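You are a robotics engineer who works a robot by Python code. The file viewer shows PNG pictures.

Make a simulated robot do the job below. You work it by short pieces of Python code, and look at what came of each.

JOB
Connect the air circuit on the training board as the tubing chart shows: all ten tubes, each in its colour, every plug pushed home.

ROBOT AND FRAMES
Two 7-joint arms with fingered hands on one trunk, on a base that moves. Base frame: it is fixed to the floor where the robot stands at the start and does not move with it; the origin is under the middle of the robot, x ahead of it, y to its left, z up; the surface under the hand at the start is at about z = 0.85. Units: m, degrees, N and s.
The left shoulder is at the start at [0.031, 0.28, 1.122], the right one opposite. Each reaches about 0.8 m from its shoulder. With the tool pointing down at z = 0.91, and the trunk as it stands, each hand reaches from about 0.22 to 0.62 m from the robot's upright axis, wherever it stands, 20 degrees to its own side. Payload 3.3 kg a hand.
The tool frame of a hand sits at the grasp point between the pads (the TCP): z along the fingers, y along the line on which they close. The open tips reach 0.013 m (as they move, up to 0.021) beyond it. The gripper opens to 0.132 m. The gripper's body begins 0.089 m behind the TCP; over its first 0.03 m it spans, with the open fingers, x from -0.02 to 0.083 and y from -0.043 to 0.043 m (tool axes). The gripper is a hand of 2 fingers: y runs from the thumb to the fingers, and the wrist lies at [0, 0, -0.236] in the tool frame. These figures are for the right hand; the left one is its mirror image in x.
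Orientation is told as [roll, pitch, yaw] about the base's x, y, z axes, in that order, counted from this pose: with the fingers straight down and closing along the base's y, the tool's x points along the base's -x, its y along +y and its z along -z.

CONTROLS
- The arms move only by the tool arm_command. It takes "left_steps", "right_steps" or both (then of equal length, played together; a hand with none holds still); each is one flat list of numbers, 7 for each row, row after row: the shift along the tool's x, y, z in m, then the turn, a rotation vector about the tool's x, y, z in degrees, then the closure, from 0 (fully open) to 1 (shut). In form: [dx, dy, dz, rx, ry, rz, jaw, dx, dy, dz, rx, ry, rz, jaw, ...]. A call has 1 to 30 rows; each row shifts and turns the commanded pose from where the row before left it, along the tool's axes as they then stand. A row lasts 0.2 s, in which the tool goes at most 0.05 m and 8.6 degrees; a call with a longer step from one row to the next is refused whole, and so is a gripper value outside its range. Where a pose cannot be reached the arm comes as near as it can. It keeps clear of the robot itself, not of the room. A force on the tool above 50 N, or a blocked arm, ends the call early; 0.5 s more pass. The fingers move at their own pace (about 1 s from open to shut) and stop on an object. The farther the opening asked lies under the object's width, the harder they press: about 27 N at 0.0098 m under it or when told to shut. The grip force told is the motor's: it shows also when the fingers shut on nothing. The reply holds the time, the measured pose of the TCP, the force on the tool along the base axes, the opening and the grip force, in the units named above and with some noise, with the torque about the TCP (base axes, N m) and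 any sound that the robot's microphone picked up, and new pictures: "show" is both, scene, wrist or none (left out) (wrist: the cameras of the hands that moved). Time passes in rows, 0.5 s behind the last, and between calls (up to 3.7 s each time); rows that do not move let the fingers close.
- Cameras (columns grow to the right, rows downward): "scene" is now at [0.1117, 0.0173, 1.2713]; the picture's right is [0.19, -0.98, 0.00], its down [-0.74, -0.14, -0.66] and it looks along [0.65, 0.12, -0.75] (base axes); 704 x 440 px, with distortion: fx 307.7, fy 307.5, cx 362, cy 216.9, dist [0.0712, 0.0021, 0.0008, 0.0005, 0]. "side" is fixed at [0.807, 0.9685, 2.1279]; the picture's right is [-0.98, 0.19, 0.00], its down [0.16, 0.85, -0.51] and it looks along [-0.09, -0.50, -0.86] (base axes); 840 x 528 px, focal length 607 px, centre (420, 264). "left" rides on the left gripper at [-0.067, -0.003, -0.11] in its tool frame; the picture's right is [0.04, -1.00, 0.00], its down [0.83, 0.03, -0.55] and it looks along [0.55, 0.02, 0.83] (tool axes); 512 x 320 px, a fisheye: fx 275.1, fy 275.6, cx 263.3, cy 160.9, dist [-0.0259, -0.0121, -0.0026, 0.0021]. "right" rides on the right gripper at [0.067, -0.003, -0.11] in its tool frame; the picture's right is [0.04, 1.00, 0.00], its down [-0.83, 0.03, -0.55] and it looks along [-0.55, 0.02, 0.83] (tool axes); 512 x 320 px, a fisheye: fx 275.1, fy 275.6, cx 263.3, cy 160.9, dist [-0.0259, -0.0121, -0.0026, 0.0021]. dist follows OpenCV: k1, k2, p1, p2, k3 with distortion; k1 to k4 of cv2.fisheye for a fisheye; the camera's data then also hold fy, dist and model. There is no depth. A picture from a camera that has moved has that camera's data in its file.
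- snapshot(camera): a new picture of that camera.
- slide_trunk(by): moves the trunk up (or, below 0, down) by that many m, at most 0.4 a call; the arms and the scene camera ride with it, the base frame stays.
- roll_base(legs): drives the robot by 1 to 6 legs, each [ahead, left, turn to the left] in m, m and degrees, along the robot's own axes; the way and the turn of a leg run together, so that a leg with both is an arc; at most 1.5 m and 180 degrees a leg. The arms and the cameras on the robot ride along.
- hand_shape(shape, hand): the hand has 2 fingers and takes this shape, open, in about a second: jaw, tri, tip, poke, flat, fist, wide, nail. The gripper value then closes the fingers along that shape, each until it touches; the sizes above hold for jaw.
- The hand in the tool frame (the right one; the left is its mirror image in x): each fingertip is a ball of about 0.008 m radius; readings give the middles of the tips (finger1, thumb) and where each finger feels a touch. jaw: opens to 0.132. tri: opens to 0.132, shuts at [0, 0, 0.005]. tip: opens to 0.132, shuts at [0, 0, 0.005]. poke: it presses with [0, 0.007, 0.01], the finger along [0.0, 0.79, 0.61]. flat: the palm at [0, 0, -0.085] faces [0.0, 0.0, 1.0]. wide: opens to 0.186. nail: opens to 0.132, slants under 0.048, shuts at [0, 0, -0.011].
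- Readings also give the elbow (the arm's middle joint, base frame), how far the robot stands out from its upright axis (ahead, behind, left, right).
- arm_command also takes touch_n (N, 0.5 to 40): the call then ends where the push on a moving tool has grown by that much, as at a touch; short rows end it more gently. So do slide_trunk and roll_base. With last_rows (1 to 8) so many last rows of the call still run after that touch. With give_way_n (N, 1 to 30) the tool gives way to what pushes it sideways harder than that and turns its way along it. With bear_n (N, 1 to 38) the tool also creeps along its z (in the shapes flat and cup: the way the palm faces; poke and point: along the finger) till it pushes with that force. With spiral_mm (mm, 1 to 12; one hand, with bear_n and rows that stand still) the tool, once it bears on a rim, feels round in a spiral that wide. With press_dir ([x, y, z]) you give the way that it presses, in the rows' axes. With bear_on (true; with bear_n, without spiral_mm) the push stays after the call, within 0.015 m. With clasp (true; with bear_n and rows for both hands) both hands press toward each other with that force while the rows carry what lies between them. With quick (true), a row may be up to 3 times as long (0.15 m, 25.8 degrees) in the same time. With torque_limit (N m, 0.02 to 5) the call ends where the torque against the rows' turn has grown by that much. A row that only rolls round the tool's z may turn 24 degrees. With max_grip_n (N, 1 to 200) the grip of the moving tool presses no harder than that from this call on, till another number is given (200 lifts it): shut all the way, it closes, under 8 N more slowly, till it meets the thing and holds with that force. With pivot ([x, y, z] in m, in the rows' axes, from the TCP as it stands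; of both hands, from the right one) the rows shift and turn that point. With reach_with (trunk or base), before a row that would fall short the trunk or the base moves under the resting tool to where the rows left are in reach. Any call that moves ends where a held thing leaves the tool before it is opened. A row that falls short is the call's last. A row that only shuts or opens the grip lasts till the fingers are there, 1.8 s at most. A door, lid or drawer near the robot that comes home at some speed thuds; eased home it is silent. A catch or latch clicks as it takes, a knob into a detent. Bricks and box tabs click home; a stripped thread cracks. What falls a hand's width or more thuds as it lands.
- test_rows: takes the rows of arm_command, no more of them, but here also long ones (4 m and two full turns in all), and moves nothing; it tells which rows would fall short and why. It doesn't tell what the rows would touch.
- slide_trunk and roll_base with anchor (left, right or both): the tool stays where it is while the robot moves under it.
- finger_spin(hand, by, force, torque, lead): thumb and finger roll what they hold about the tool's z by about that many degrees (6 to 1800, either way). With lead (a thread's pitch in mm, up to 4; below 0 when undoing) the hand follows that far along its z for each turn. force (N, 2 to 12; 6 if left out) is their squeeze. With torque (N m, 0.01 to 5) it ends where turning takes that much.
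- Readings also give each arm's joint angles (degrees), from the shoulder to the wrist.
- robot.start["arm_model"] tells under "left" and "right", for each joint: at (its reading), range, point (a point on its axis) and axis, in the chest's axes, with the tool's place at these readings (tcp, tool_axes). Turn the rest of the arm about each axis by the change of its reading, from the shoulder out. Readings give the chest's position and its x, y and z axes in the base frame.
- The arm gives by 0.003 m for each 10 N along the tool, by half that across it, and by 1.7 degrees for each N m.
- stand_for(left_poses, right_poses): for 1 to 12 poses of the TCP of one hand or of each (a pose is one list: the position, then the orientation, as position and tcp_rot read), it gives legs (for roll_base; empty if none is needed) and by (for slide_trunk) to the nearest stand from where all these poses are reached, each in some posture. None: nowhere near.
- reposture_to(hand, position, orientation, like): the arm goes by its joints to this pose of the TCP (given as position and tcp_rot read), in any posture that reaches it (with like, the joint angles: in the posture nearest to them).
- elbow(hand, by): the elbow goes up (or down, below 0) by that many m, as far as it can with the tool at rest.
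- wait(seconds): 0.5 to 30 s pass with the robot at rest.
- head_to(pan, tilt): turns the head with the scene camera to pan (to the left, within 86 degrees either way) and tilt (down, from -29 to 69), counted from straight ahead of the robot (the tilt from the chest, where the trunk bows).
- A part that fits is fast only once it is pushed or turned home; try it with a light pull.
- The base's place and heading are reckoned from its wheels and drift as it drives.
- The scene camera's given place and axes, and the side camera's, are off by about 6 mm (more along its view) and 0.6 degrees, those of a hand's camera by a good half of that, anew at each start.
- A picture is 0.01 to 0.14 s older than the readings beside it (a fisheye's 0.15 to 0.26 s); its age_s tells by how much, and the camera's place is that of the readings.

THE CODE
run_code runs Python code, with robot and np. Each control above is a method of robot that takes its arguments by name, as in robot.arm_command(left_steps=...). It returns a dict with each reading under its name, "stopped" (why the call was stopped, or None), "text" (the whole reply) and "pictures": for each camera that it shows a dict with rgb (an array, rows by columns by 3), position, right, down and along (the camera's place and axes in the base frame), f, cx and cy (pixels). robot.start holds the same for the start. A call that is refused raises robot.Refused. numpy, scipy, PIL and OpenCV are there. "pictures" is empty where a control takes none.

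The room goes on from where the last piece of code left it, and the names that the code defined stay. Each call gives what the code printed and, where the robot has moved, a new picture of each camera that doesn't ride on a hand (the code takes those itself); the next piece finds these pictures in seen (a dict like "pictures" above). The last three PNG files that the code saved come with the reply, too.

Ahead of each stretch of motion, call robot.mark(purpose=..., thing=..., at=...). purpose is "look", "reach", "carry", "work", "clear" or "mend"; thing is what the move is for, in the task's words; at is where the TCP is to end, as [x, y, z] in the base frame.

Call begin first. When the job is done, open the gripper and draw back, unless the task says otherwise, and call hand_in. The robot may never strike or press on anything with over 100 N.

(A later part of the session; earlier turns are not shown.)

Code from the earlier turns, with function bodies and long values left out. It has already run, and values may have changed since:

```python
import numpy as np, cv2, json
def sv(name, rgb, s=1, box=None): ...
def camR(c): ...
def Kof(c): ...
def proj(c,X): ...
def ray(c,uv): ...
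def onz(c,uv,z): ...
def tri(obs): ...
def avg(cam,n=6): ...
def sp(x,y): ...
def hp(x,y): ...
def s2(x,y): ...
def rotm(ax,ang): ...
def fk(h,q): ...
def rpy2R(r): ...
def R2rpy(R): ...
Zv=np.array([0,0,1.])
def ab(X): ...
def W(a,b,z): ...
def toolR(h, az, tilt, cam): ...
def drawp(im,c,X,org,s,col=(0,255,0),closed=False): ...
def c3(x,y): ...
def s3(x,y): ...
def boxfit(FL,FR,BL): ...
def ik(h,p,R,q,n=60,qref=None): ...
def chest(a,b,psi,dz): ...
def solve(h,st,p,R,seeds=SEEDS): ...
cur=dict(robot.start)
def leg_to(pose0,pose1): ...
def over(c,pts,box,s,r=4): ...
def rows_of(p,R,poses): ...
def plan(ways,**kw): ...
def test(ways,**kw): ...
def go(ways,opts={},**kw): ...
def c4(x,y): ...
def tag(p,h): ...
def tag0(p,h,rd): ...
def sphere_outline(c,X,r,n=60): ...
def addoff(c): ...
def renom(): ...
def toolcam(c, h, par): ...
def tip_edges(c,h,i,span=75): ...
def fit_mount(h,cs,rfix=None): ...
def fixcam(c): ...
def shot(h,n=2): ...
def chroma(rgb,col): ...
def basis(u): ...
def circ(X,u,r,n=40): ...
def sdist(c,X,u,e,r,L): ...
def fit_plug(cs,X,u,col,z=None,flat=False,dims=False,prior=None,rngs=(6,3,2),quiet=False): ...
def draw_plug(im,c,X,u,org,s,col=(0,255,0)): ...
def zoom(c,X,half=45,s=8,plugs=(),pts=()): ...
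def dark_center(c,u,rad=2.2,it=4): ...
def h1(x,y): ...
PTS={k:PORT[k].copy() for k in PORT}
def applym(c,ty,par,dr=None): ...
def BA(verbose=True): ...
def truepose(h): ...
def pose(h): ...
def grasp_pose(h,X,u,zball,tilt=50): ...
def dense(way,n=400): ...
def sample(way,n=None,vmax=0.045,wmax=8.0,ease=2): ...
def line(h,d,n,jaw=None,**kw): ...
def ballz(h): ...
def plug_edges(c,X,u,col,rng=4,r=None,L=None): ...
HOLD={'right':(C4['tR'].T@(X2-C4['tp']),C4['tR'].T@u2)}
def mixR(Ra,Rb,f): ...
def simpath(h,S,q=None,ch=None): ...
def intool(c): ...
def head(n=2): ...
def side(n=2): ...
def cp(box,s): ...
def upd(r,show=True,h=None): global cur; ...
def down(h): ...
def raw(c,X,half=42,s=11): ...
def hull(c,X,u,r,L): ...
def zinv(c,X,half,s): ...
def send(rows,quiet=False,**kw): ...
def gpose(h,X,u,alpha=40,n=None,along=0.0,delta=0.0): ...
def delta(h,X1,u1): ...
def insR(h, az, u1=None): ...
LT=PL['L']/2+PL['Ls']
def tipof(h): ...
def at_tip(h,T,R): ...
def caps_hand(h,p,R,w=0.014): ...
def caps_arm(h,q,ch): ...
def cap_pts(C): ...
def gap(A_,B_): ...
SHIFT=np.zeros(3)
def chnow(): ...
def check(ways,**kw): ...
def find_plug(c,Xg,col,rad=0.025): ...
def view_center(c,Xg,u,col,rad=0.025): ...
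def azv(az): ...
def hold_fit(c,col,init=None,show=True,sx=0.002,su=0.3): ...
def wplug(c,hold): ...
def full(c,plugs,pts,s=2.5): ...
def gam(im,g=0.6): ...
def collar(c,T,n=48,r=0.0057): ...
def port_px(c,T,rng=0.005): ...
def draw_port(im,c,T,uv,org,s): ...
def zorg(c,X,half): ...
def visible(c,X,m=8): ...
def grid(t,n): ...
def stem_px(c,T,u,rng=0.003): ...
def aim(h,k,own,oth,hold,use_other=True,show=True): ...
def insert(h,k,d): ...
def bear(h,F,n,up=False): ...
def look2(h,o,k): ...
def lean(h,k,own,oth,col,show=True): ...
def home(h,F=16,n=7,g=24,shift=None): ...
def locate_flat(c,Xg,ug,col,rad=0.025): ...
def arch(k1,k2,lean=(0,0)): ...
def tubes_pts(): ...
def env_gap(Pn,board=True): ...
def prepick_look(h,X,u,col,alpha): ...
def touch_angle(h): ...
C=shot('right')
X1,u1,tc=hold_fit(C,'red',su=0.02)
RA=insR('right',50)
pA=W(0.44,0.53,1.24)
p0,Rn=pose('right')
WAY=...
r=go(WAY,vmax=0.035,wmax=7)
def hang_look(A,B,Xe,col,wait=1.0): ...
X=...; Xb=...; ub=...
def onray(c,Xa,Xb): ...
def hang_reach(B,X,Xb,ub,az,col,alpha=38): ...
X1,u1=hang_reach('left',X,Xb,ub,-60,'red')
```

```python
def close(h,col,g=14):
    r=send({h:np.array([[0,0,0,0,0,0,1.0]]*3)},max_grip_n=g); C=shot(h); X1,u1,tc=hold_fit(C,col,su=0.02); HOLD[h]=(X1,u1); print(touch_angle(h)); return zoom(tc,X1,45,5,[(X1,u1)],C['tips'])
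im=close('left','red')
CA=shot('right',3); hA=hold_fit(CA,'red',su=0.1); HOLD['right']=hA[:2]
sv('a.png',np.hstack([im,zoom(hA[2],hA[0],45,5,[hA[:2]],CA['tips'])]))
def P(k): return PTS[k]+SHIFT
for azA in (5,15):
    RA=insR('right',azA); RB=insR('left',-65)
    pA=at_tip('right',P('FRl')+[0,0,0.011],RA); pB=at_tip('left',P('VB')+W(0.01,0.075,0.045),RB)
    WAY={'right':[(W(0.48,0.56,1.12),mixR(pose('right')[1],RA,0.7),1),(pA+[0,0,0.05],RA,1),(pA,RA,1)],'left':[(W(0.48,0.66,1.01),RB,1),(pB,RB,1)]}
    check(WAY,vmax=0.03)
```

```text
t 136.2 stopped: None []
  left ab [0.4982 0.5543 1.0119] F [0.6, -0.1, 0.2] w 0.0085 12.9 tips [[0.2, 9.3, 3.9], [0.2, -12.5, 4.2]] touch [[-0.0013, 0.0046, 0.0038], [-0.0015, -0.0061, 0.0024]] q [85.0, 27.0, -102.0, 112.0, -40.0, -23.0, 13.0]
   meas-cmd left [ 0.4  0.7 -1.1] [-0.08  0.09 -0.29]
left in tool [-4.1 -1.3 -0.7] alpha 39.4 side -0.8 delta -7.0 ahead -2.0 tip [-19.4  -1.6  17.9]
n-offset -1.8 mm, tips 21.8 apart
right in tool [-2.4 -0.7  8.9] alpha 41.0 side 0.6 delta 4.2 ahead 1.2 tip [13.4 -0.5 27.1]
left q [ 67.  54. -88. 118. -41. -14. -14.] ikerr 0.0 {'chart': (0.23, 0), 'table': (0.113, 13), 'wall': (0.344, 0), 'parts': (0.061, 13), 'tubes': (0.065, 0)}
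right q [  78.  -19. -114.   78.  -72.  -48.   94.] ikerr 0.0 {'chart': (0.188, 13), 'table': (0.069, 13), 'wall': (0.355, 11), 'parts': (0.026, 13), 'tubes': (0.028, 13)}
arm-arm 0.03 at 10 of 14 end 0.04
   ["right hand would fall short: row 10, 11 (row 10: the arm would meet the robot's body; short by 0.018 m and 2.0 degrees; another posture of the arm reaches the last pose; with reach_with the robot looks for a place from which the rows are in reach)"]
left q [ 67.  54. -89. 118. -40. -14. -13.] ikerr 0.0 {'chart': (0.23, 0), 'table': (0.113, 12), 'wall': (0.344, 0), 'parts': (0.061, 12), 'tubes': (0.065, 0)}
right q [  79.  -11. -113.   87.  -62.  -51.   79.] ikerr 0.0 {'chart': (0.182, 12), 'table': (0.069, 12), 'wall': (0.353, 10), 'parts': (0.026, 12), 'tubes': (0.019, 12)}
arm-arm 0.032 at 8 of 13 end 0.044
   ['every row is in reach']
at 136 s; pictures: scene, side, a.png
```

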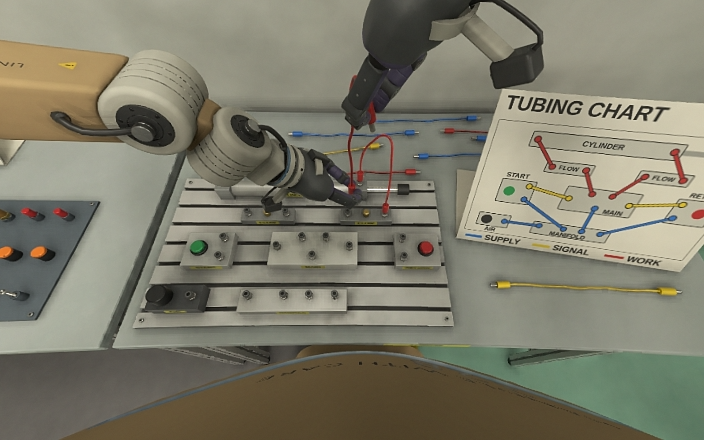

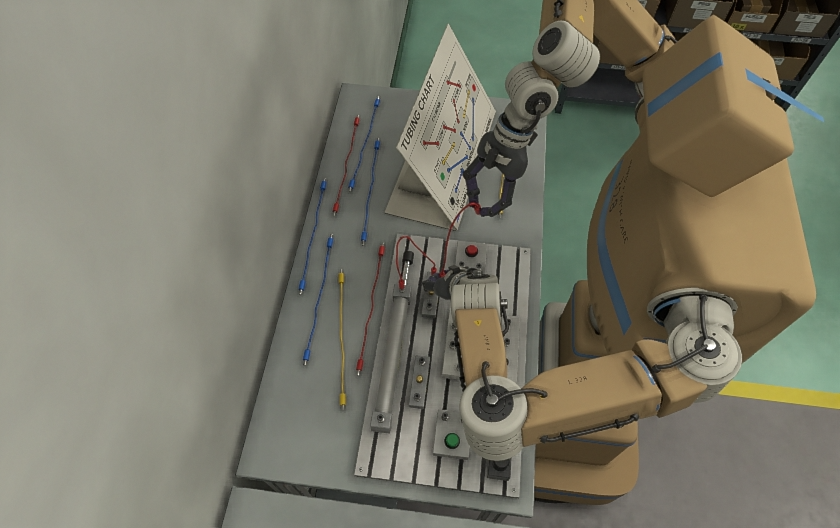

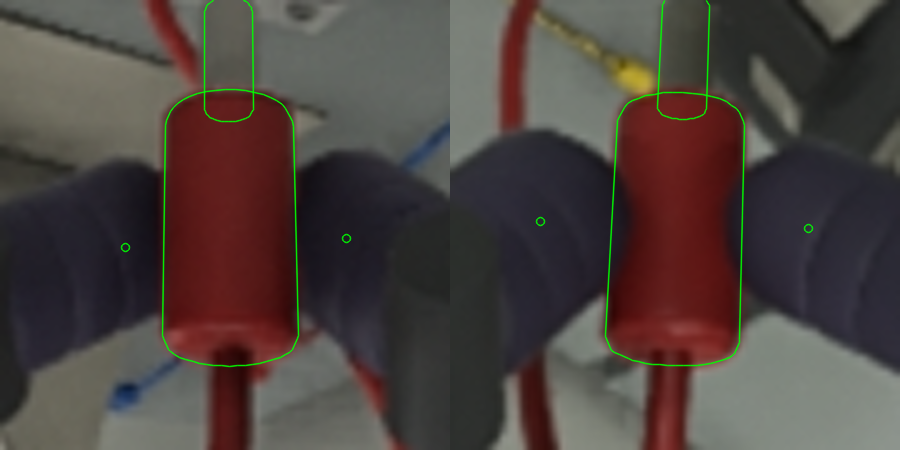

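```python
robot.mark(purpose='mend',thing='hanging red plug, pinched off its axis',at=list(pose('left')[0]-0.004*azv(-60)))
send({'left':np.array([[0,0,0,0,0,0,0.83]])},quiet=True)
line('left',-0.004*azv(-60),1); upd(robot.wait(seconds=1.0),False)
al=np.radians(38); HOLD['left']=(np.array([0,0,0.0052]),np.array([-np.sin(al),0,np.cos(al)]))
C=shot('left',3); X1,u1,tc=hold_fit(C,'red',sx=0.01,su=0.02); tw=C['tp']+C['tips']@C['tR'].T; Xg=tw.mean(0)
H=head(4)
sv('a.png',np.hstack([zoom(tc,X1,50,6,[(X1,u1)],C['tips']),gam(zoom(H,Xg,20,15,pts=list(tw)+[Xg]))]))
```

```text
t 137.8 stopped: None []
  left ab [0.496  0.5575 1.013 ] F [1.0, -0.7, -0.2] w 0.0239 0.0 tips [[0.5, 19.0, 5.1], [0.2, -19.4, 3.7]] touch None q [84.0, 28.0, -102.0, 113.0, -39.0, -24.0, 13.0]
   meas-cmd left [ 1.2  2.  -1.6] [-0.12 -0.04 -0.28]
left in tool [-0.8 -1.1  2.8] alpha 38.5 side 0.1 delta -2.1 ahead -1.4 tip [-15.8  -1.1  21.6]
at 139 s; pictures: scene, side, a.png
```

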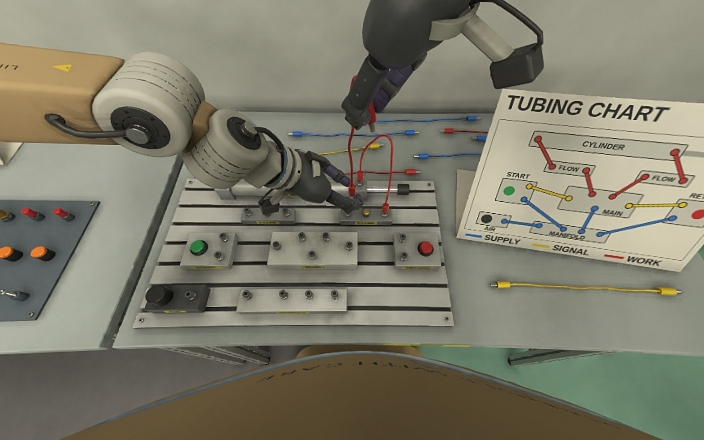

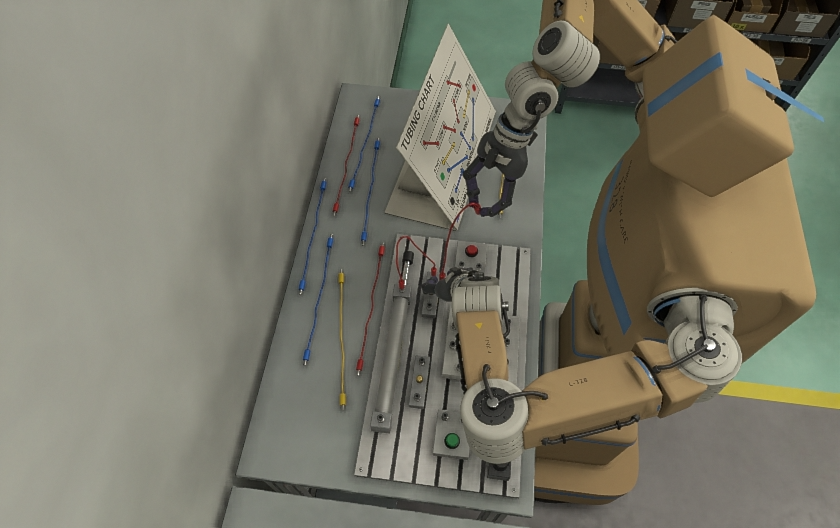

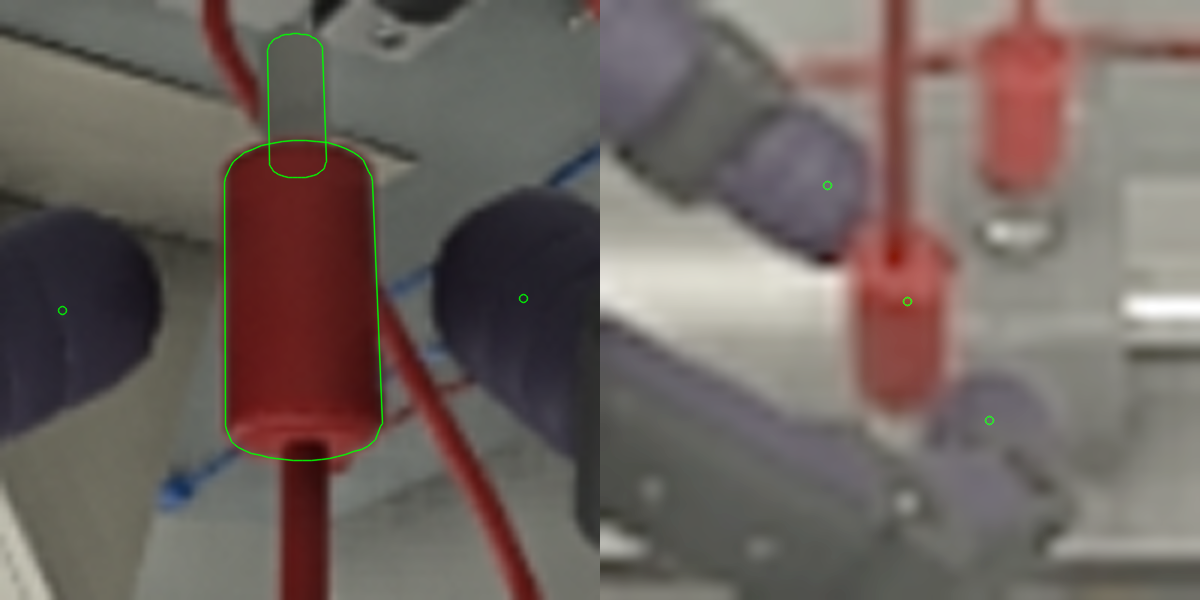

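```python
upd(robot.wait(seconds=0.5),False); X1,u1,tc=hold_fit(shot('left',3),'red',sx=0.01,su=0.02); HOLD['left']=(X1,u1)
im=close('left','red'); sv('a.png',im)
```

```text
left in tool [-0.7 -1.1  2.9] alpha 38.8 side 0.1 delta -2.0 ahead -1.4 tip [-15.8  -1.1  21.7]
t 140.8 stopped: None []
  left ab [0.4962 0.5573 1.013 ] F [-0.3, -0.4, -0.1] w 0.0116 6.1 tips [[0.1, 12.4, 4.8], [-0.2, -12.8, 3.5]] touch [[-0.0011, 0.0065, 0.0036], [0.0002, -0.0069, 0.0041]] q [84.0, 28.0, -102.0, 113.0, -39.0, -24.0, 13.0]
   meas-cmd left [ 1.3  1.9 -1.5] [-0.11 -0.03 -0.27]
left in tool [-1.1 -1.3  1.7] alpha 39.4 side -0.2 delta -3.1 ahead -2.0 tip [-16.4  -1.4  20.3]
n-offset -0.5 mm, tips 25.2 apart
at 141 s; pictures: scene, side, a.png
```

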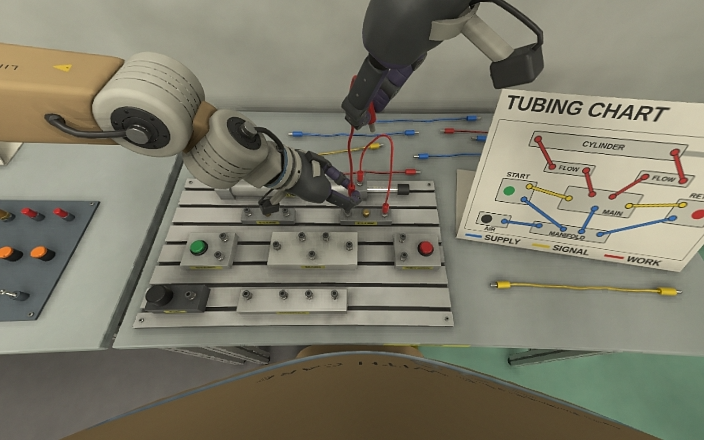

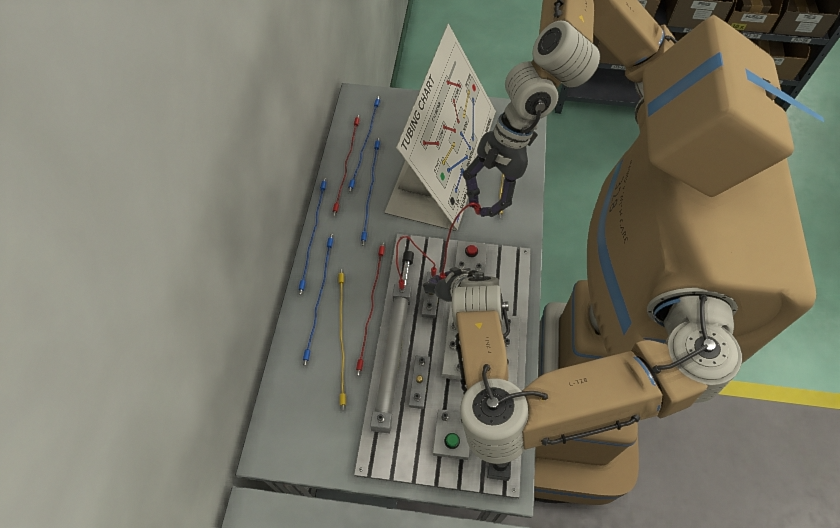

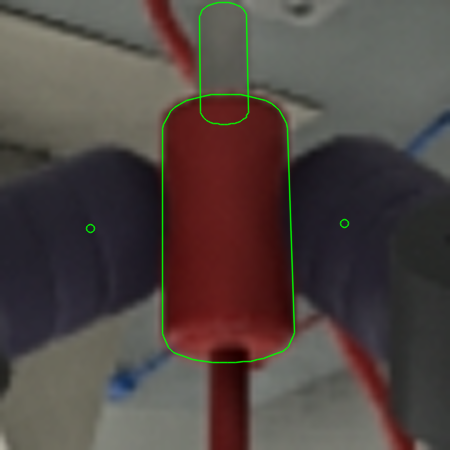

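```python
CL_=shot('left'); CR_=shot('right'); Hd=head()
sv('a.png',np.hstack([gam(CL_['rgb']),gam(CR_['rgb'])])); sv('b.png',Hd['rgb'])
```

```text
at 141 s; pictures: a.png, b.png
```

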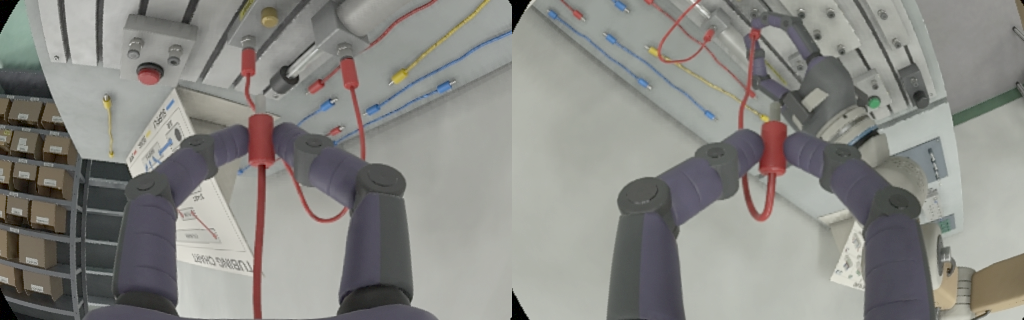

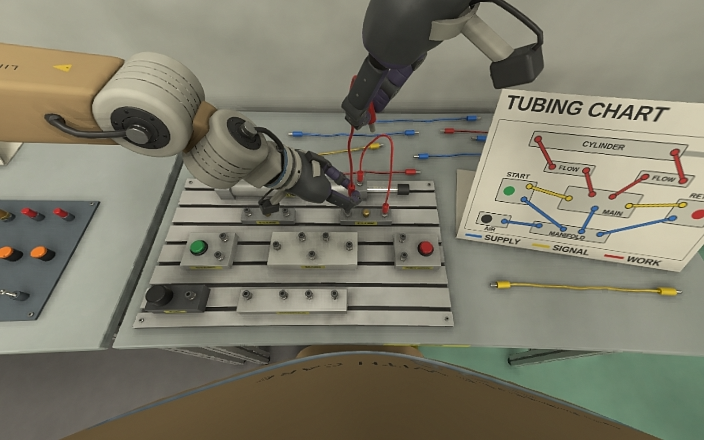

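```python
HOLD['right']=hold_fit(CR_,'red',su=0.1)[:2]; HOLD['left']=hold_fit(CL_,'red',su=0.1)[:2]
RA=insR('right',15); RB=insR('left',-65); pA=at_tip('right',P('FRl')+[0,0,0.011],RA); pB=at_tip('left',P('VB')+W(0.01,0.075,0.045),RB)
WAY={'right':[(W(0.48,0.56,1.12),mixR(pose('right')[1],RA,0.7),1),(pA+[0,0,0.05],RA,1),(pA,RA,1)],'left':[(W(0.48,0.66,1.01),RB,1),(pB,RB,1)]}
check(WAY,vmax=0.03)
```

```text
right in tool [-2.6 -0.7  9.1] alpha 41.1 side 0.6 delta 4.5 ahead 1.2 tip [13.2 -0.5 27.3]
left in tool [-0.9 -1.2  1.9] alpha 41.7 side -0.4 delta -2.8 ahead -1.8 tip [-17.   -1.4  19.9]
left q [ 65.  57. -88. 119. -37. -13. -18.] ikerr 0.0 {'chart': (0.235, 0), 'table': (0.113, 12), 'wall': (0.345, 0), 'parts': (0.061, 12), 'tubes': (0.07, 0)}
right q [  78.  -11. -113.   87.  -62.  -51.   79.] ikerr 0.0 {'chart': (0.182, 12), 'table': (0.069, 12), 'wall': (0.353, 10), 'parts': (0.026, 12), 'tubes': (0.019, 12)}
arm-arm 0.036 at 8 of 13 end 0.048
   ['every row is in reach']
at 141 s; pictures: scene, side
```

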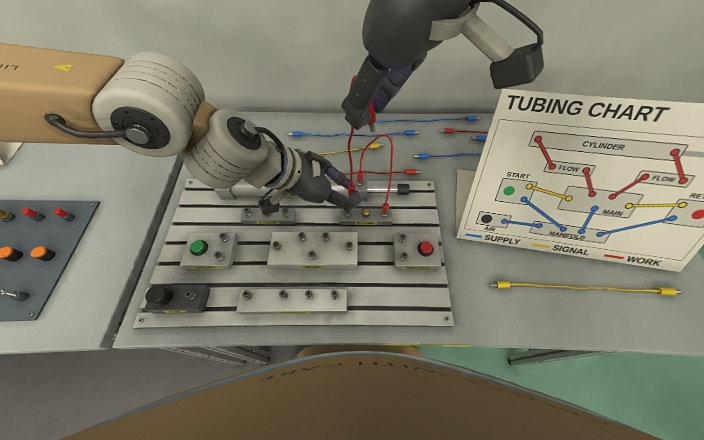

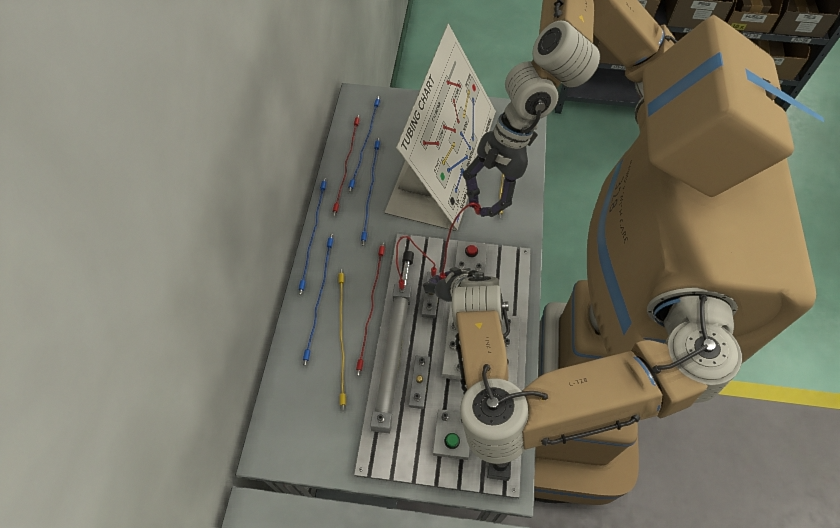

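```python
robot.mark(purpose='carry',thing='red tube, flow valve to main valve B',at=list(pA))
r=go(WAY,vmax=0.03)
CA=shot('right'); CB=shot('left'); HOLD['right']=hold_fit(CA,'red',su=0.1)[:2]; HOLD['left']=hold_fit(CB,'red',su=0.1)[:2]
print(touch_angle('right'),touch_angle('left'))
d=aim('right','FRl',CA,CB,HOLD['right'])
sv('b.png',np.hstack([gam(CB['rgb']),gam(CA['rgb'])]),2)
```

```text
t 144.6 stopped: None []
  left ab [0.4641 0.686  0.9811] F [0.1, 0.6, -0.2] w 0.011 6.2 tips [[0.1, 12.4, 4.8], [-0.2, -12.8, 3.5]] touch [[-0.0011, 0.0062, 0.0038], [-0.0001, -0.0066, 0.0034]] q [78.0, 56.0, -106.0, 121.0, -27.0, -13.0, -14.0]
  right ab [0.5126 0.5649 0.9331] F [0.6, -0.3, -0.2] w 0.008 5.3 tips [[0.4, 11.2, 5.3], [0.4, -13.3, 4.9]] touch [[-0.0006, 0.005, 0.0067], [-0.0015, -0.0064, 0.0053]] q [81.0, -12.0, -117.0, 89.0, -62.0, -50.0, 84.0]
   meas-cmd right [-2.4 -0.5 -0.4] [-0.12  0.06  0.09]
   meas-cmd left [-0.5  1.6  1.3] [-0.22 -0.2   0.17]
  err right [-3.2 -0.2 -0.3] 0.32
  err left [-2.4 -0.4  3.1] 0.47
right in tool [-3.3 -0.7  9.4] alpha 38.3 side 0.3 delta 5.2 ahead 1.3 tip [11.6 -0.5 28.3]
left in tool [-1.  -1.4  2.2] alpha 41.0 side 0.2 delta -2.8 ahead -1.6 tip [-16.9  -1.3  20.4]
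n-offset 1.7 mm, tips 24.5 apart n-offset -0.8 mm, tips 25.2 apart
right across -0.2 mm scores 0.51 0.62 stem shift px [0.8 0. ] port-by-height minus tip [ 3.3  0.8 -9.4]
left across -1.1 mm scores 0.38 0.46 stem shift px [1.8 0. ] port-by-height minus tip [ 0.7 -4.2 -9.5]
offset (a,b,z) mm [-1.  -0.5 -6.8] port [0.5202 0.5678 0.8973] tilt [ 0.047  0.009 -0.999]
at 145 s; pictures: scene, side, a.png
```

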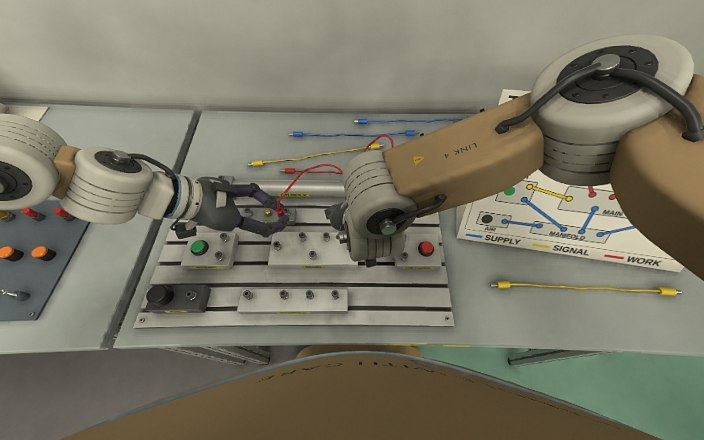

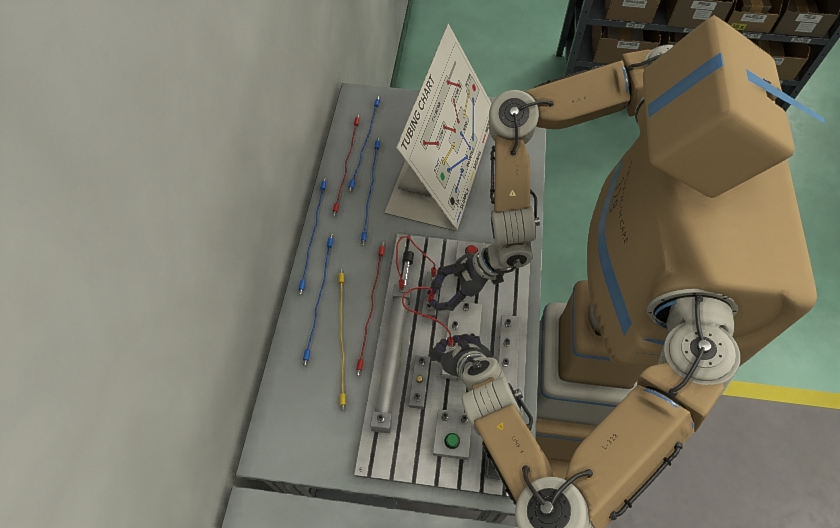

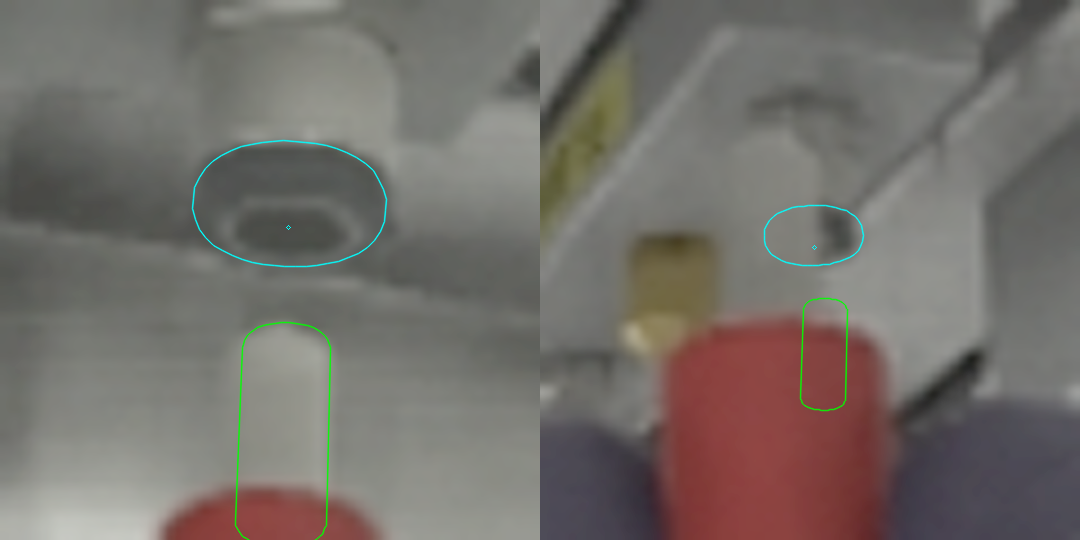

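```python
sv('b.png',np.hstack([gam(CB['rgb']),gam(CA['rgb'])]),2)
Xw,uw=wplug(CA,HOLD['right']); print(ab(Xw),ab(uw)); print({k:ab(PTS[k]) for k in ('FRl','FRr','VB','VA','VR','Rf','CR')})
sv('a.png',gam(zoom(CB,Xw,50,8,[(Xw,uw)],[P('FRl'),P('FRr'),P('VB'),P('VA')])))
```

```text
[0.5201 0.5681 0.9282] [ 0.0469  0.0094 -0.9989]
{'FRl': array([0.5226, 0.568 , 0.8932]), 'FRr': array([0.5218, 0.4886, 0.8958]), 'VB': array([0.4578, 0.6108, 0.9069]), 'VA': array([0.4589, 0.6583, 0.9031]), 'VR': array([0.4395, 0.562 , 0.9034]), 'Rf': array([0.4606, 0.4536, 0.8972]), 'CR': array([0.5883, 0.5427, 0.918 ])}
at 145 s; pictures: a.png
```

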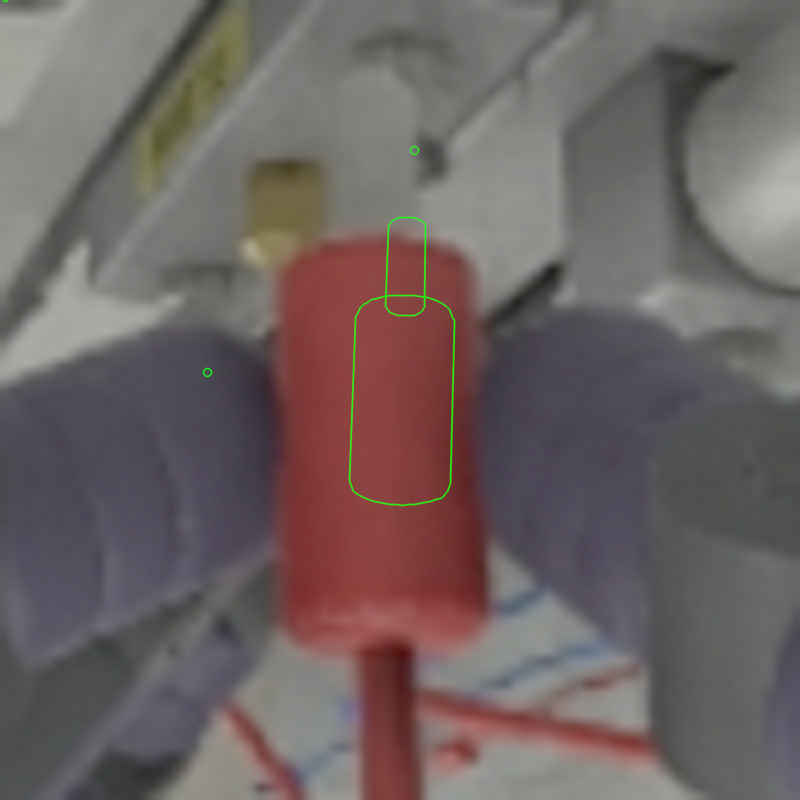

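```python
RB=insR('left',-65); pB=at_tip('left',P('VB')+W(-0.004,0.062,0.03),RB)
check({'left':[(pB,RB,1)]})
robot.mark(purpose='carry',thing='red tube, plug for main valve B',at=list(pB))
go({'left':[(pB,RB,1)]},vmax=0.02)
CA=shot('right'); CB=shot('left'); HOLD['right']=hold_fit(CA,'red',su=0.1)[:2]; HOLD['left']=hold_fit(CB,'red',su=0.1)[:2]
d=aim('right','FRl',CA,CB,HOLD['right'])
```

```text
left q [  70.   54. -100.  120.  -30.  -17.  -17.] ikerr 0.0 {'chart': (0.341, 2), 'table': (0.098, 2), 'wall': (0.378, 0), 'parts': (0.046, 2), 'tubes': (0.165, 2)}
arm-arm 0.039 at 2 of 3 end 0.039
   ['every row is in reach']
t 146.1 stopped: None []
  left ab [0.4533 0.6721 0.9641] F [0.1, -0.5, -0.6] w 0.011 6.4 tips [[0.1, 12.4, 4.8], [-0.2, -12.8, 3.5]] touch [[-0.0007, 0.0061, 0.0042], [-0.0007, -0.0066, 0.0039]] q [75.0, 53.0, -107.0, 121.0, -26.0, -17.0, -15.0]
   meas-cmd left [-1.3  0.3  0.7] [-0.36 -0.11  0.16]
  err left [-0.9 -1.3 -0.7] 0.16
right in tool [-3.2 -0.7  9.2] alpha 36.9 side 0.3 delta 4.9 ahead 1.3 tip [11.3 -0.5 28.5]
left in tool [-1.3 -1.5  1.7] alpha 43.6 side 0.9 delta -3.4 ahead -1.6 tip [-17.9  -1.1  19.2]
right across -0.3 mm scores 0.54 0.65 stem shift px [0.8 0. ] port-by-height minus tip [ 3.3  0.7 -9.5]
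left across 1.7 mm scores 0.87 0.41 stem shift px [-2.9 -0.1] port-by-height minus tip [ 2.3 -0.7 -9.3]
offset (a,b,z) mm [ 1.8  0.2 -8.6] port [0.5232 0.5688 0.8956] tilt [ 0.071  0.016 -0.997]
at 146 s; pictures: scene, side, a.png
```

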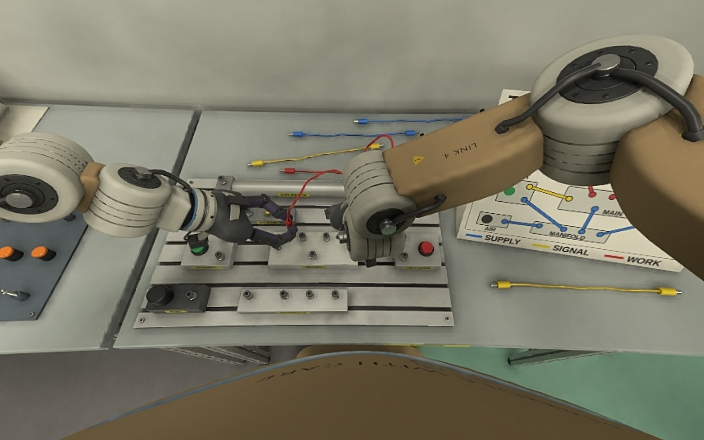

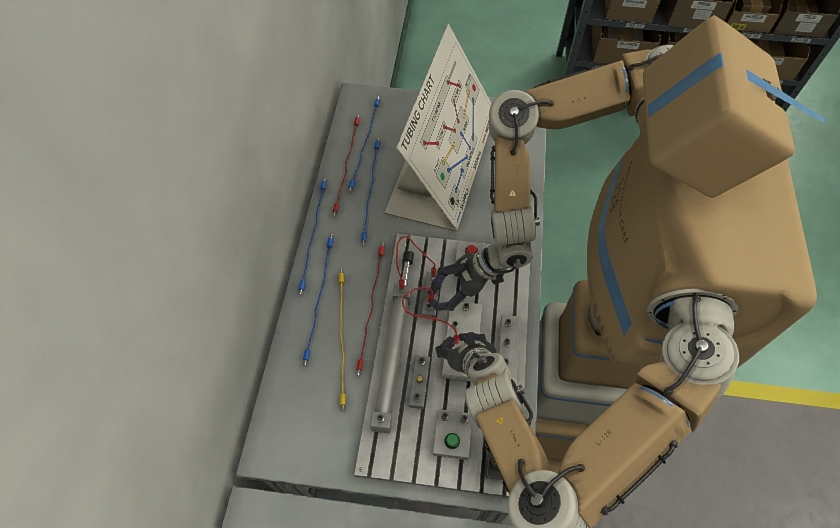

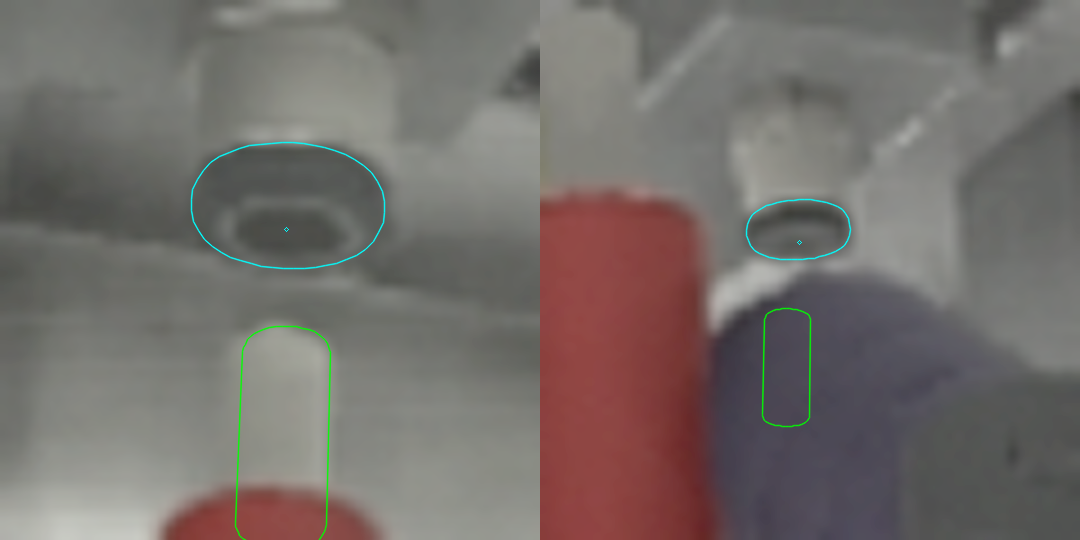

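```python
Xw,uw=wplug(CA,HOLD['right']); print(ab(Xw),ab(uw))
sv('a.png',gam(zoom(CB,Xw,50,8,[(Xw,uw)],[P('FRl'),P('FRr'),P('VB'),P('VA')])))
pu,s=port_px(CA,P('FRl')); pv,s2=port_px(CB,P('FRl')); X,e=tri([(CA,pu),(CB,pv)]); print(ab(X),e, ab(Xw+uw*LT))
```

```text
[0.5198 0.5681 0.9283] [ 0.0708  0.0162 -0.9974]
[0.5204 0.5686 0.8964] [array([ 0.4, -1.3]), array([0.3, 0.6])] [0.5215 0.5685 0.9042]
at 146 s; pictures: a.png
```

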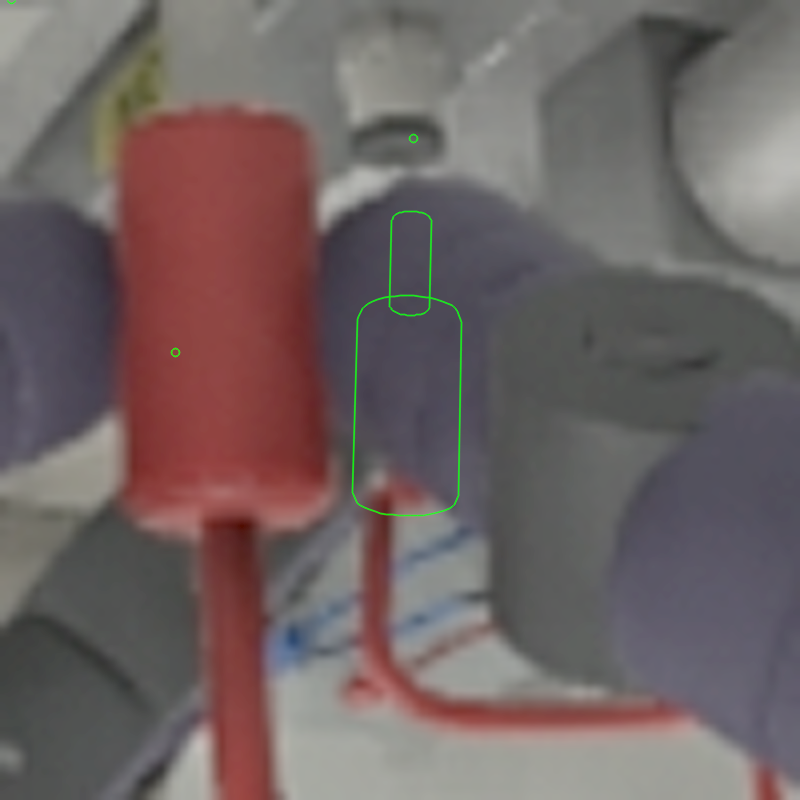

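```python
d=W(0.0015,0.0003,-0.0085)
robot.mark(purpose='work',thing='red plug into right flow valve port',at=list(pose('right')[0]+d+[0,0,-0.012]))
dep=insert('right','FRl',d)
CA=shot('right'); CB=shot('left'); print(touch_angle('right')); hf=hold_fit(CA,'red',su=0.1)
sv('a.png',gam(np.hstack([zoom(CA,P('FRl')+[0,0,0.012],45,6),zoom(CB,P('FRl')+[0,0,0.012],45,6)])))
```

```text
t 148.1 stopped: stopped in row 6 (right hand): the force on the tool changed by as much as was asked; the commanded pose now lies on the row's line, as far along as the tool got []
  right ab [0.5145 0.5665 0.9245] F [-0.6, 0.1, -0.4] w 0.0081 9.0 tips [[0.4, 11.2, 5.3], [0.2, -11.3, 3.5]] touch [[-0.0022, 0.0044, 0.006], [-0.0019, -0.0069, 0.007]] q [80.0, -12.0, -118.0, 88.0, -59.0, -50.0, 82.0]
depth 1.5
n-offset 3.1 mm, tips 22.5 apart
right in tool [-4.1 -0.7  8. ] alpha 34.5 side -0.4 delta 5.0 ahead -0.1 tip [ 9.5 -0.9 27.8]
at 149 s; pictures: scene, side, a.png
```

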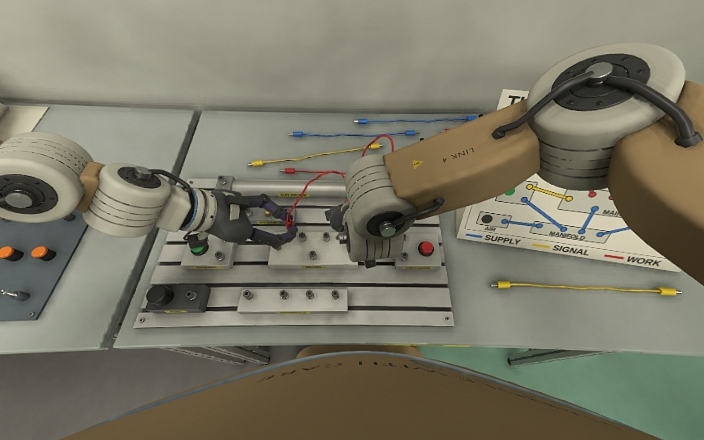

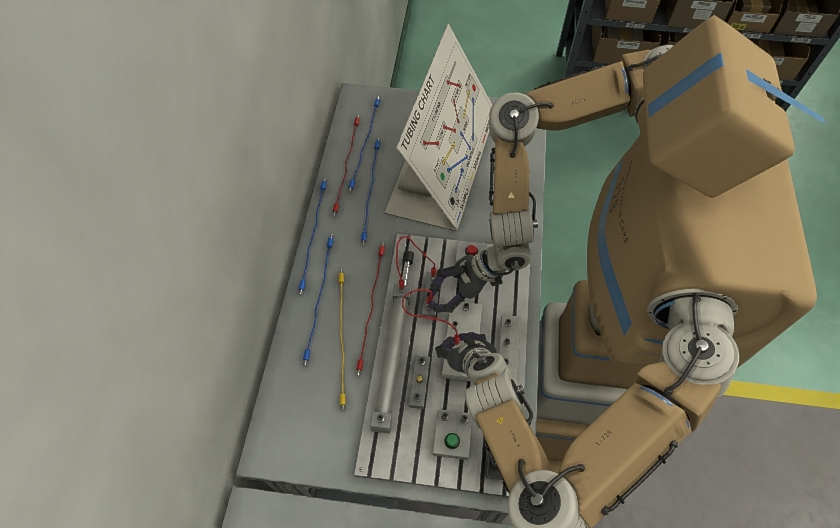

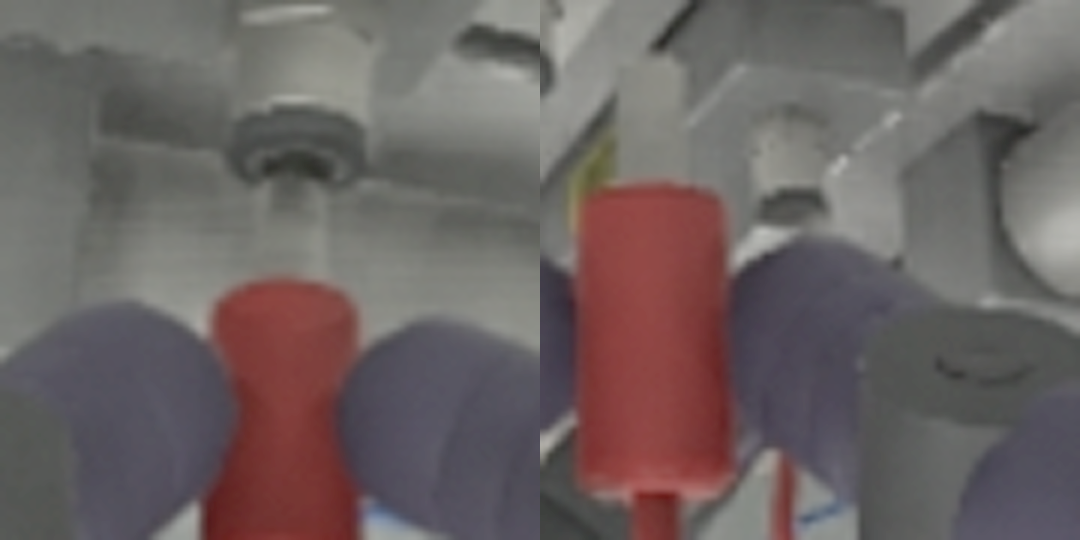

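```python
CA=shot('right',6); CB=shot('left',6)
hf=hold_fit(CA,'red',su=0.1)
d=aim('right','FRl',CA,None,hf[:2],show=False)
pu,s=port_px(CA,P('FRl')); Pz=onz(CA,pu,0.896)[0]
im=gam(zoom(CA,Pz+[0,0,0.004],22,20)); im2=im.copy(); o=zorg(CA,Pz+[0,0,0.004],22); draw_port(im2,CA,P('FRl'),pu,o,20); Xw,uw=wplug(CA,hf[:2]); draw_plug(im2,CA,Xw,uw,o,20)
sv('a.png',np.hstack([im,im2])); print(ab(CA['position']),ab(Pz))
```

```text
right in tool [-4.1 -0.7  7.9] alpha 34.0 side -0.4 delta 4.9 ahead -0.0 tip [ 9.4 -0.9 27.9]
right across -0.1 mm scores 0.63 0.58 stem shift px [1.6 0. ] port-by-height minus tip [-1.2 -0.5 -1.3]
offset (a,b,z) mm [-1.2 -0.5 -1.3] port [0.5236 0.5694 0.8947] tilt [ 0.123  0.019 -0.992]
[0.4027 0.5335 0.9581] [0.5209 0.5694 0.896 ]
at 149 s; pictures: a.png
```

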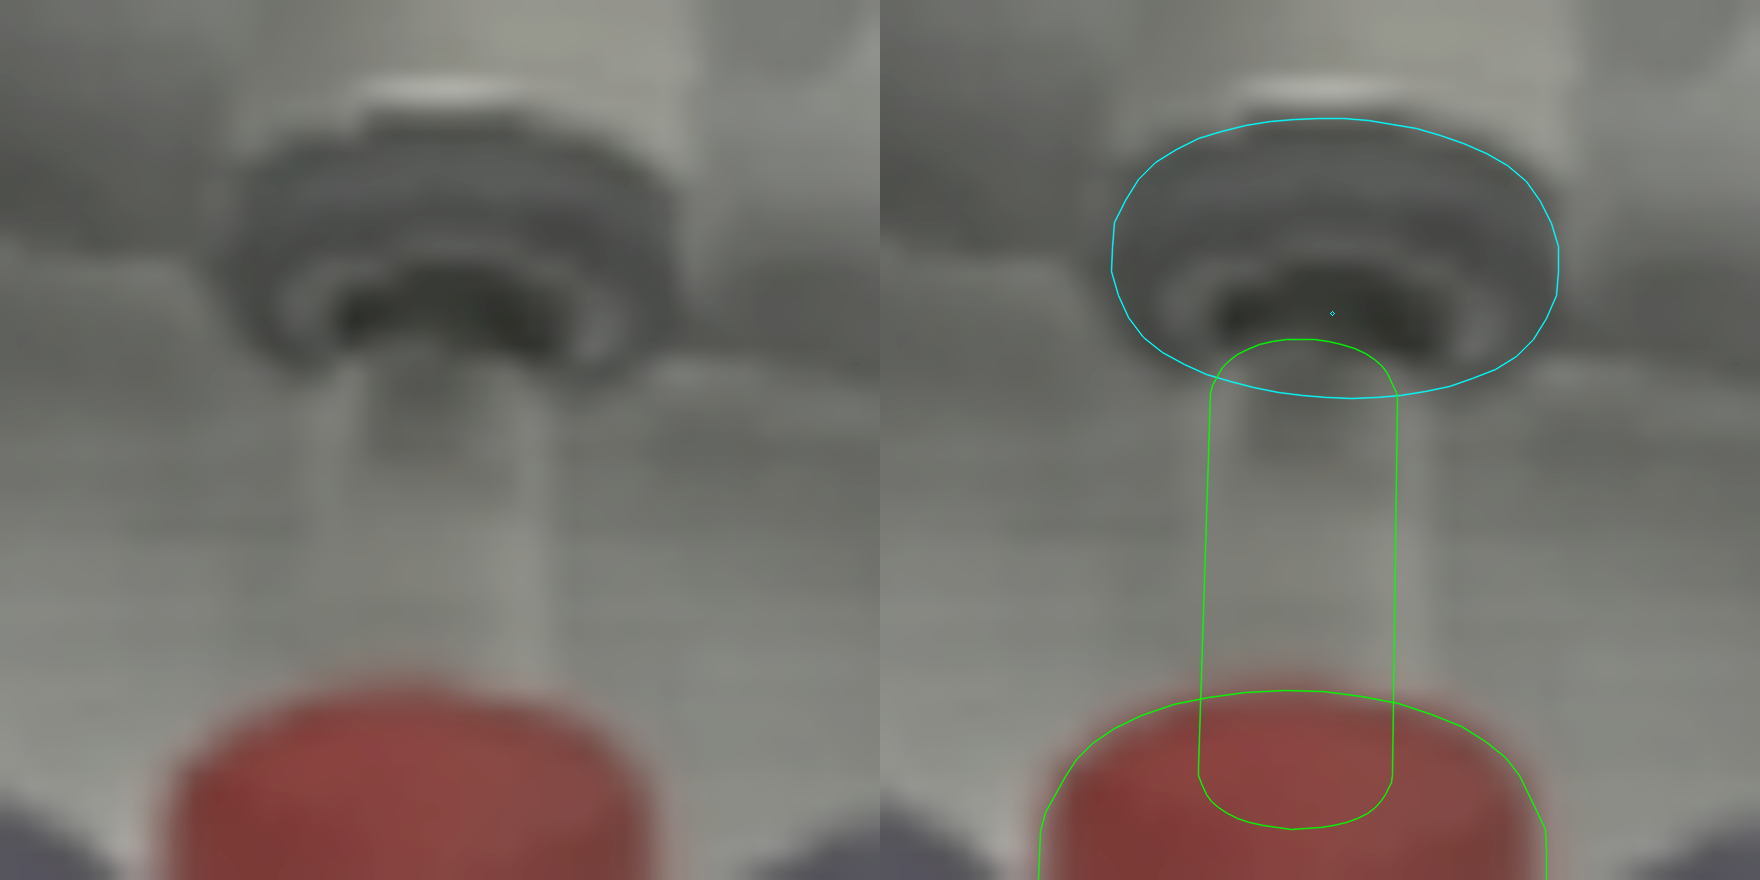

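```python
robot.mark(purpose='look',thing='red plug at the right flow valve port',at=list(pose('left')[0]+[0,0,0.017]))
line('left',[0,0,0.017],2)
CA=shot('right',4); CB=shot('left',4); hf=hold_fit(CA,'red',su=0.1)
d=aim('right','FRl',CA,CB,hf[:2],show=False)
Xw,uw=wplug(CA,hf[:2]); M=P('FRl')+[0,0,0.012]
sv('a.png',np.hstack([gam(zoom(CB,M,30,12)),gam(zoom(CB,M,30,12,[(Xw,uw)],[P('FRl')+[0,0,z] for z in (-0.01,0.002,0.015,0.039)]))]))
```

```text
t 149.9 stopped: None []
  left ab [0.4521 0.6724 0.9805] F [-0.4, -0.5, 0.5] w 0.0118 6.6 tips [[0.1, 12.4, 4.8], [0.2, -12.0, 4.3]] touch [[-0.0013, 0.0073, 0.0036], [-0.0002, -0.0062, 0.0032]] q [78.0, 54.0, -106.0, 124.0, -29.0, -17.0, -12.0]
   meas-cmd left [0.3 0.4 1.2] [-0.32 -0.05  0.22]
right in tool [-4.3 -0.7  8.2] alpha 34.4 side 0.0 delta 5.3 ahead 0.0 tip [ 9.3 -0.7 28.1]
right across -0.3 mm scores 0.64 0.58 stem shift px [1.4 0. ] port-by-height minus tip [-1.3 -0.7 -1.2]
left across -3.9 mm scores 0.81 0.75 stem shift px [0.3 0. ] port-by-height minus tip [-2.2 -4.1 -1.3]
offset (a,b,z) mm [-3.7 -1.4 -0. ] port [0.5212 0.5688 0.896 ] tilt [ 0.113  0.024 -0.993]
at 154 s; pictures: scene, side, a.png
```

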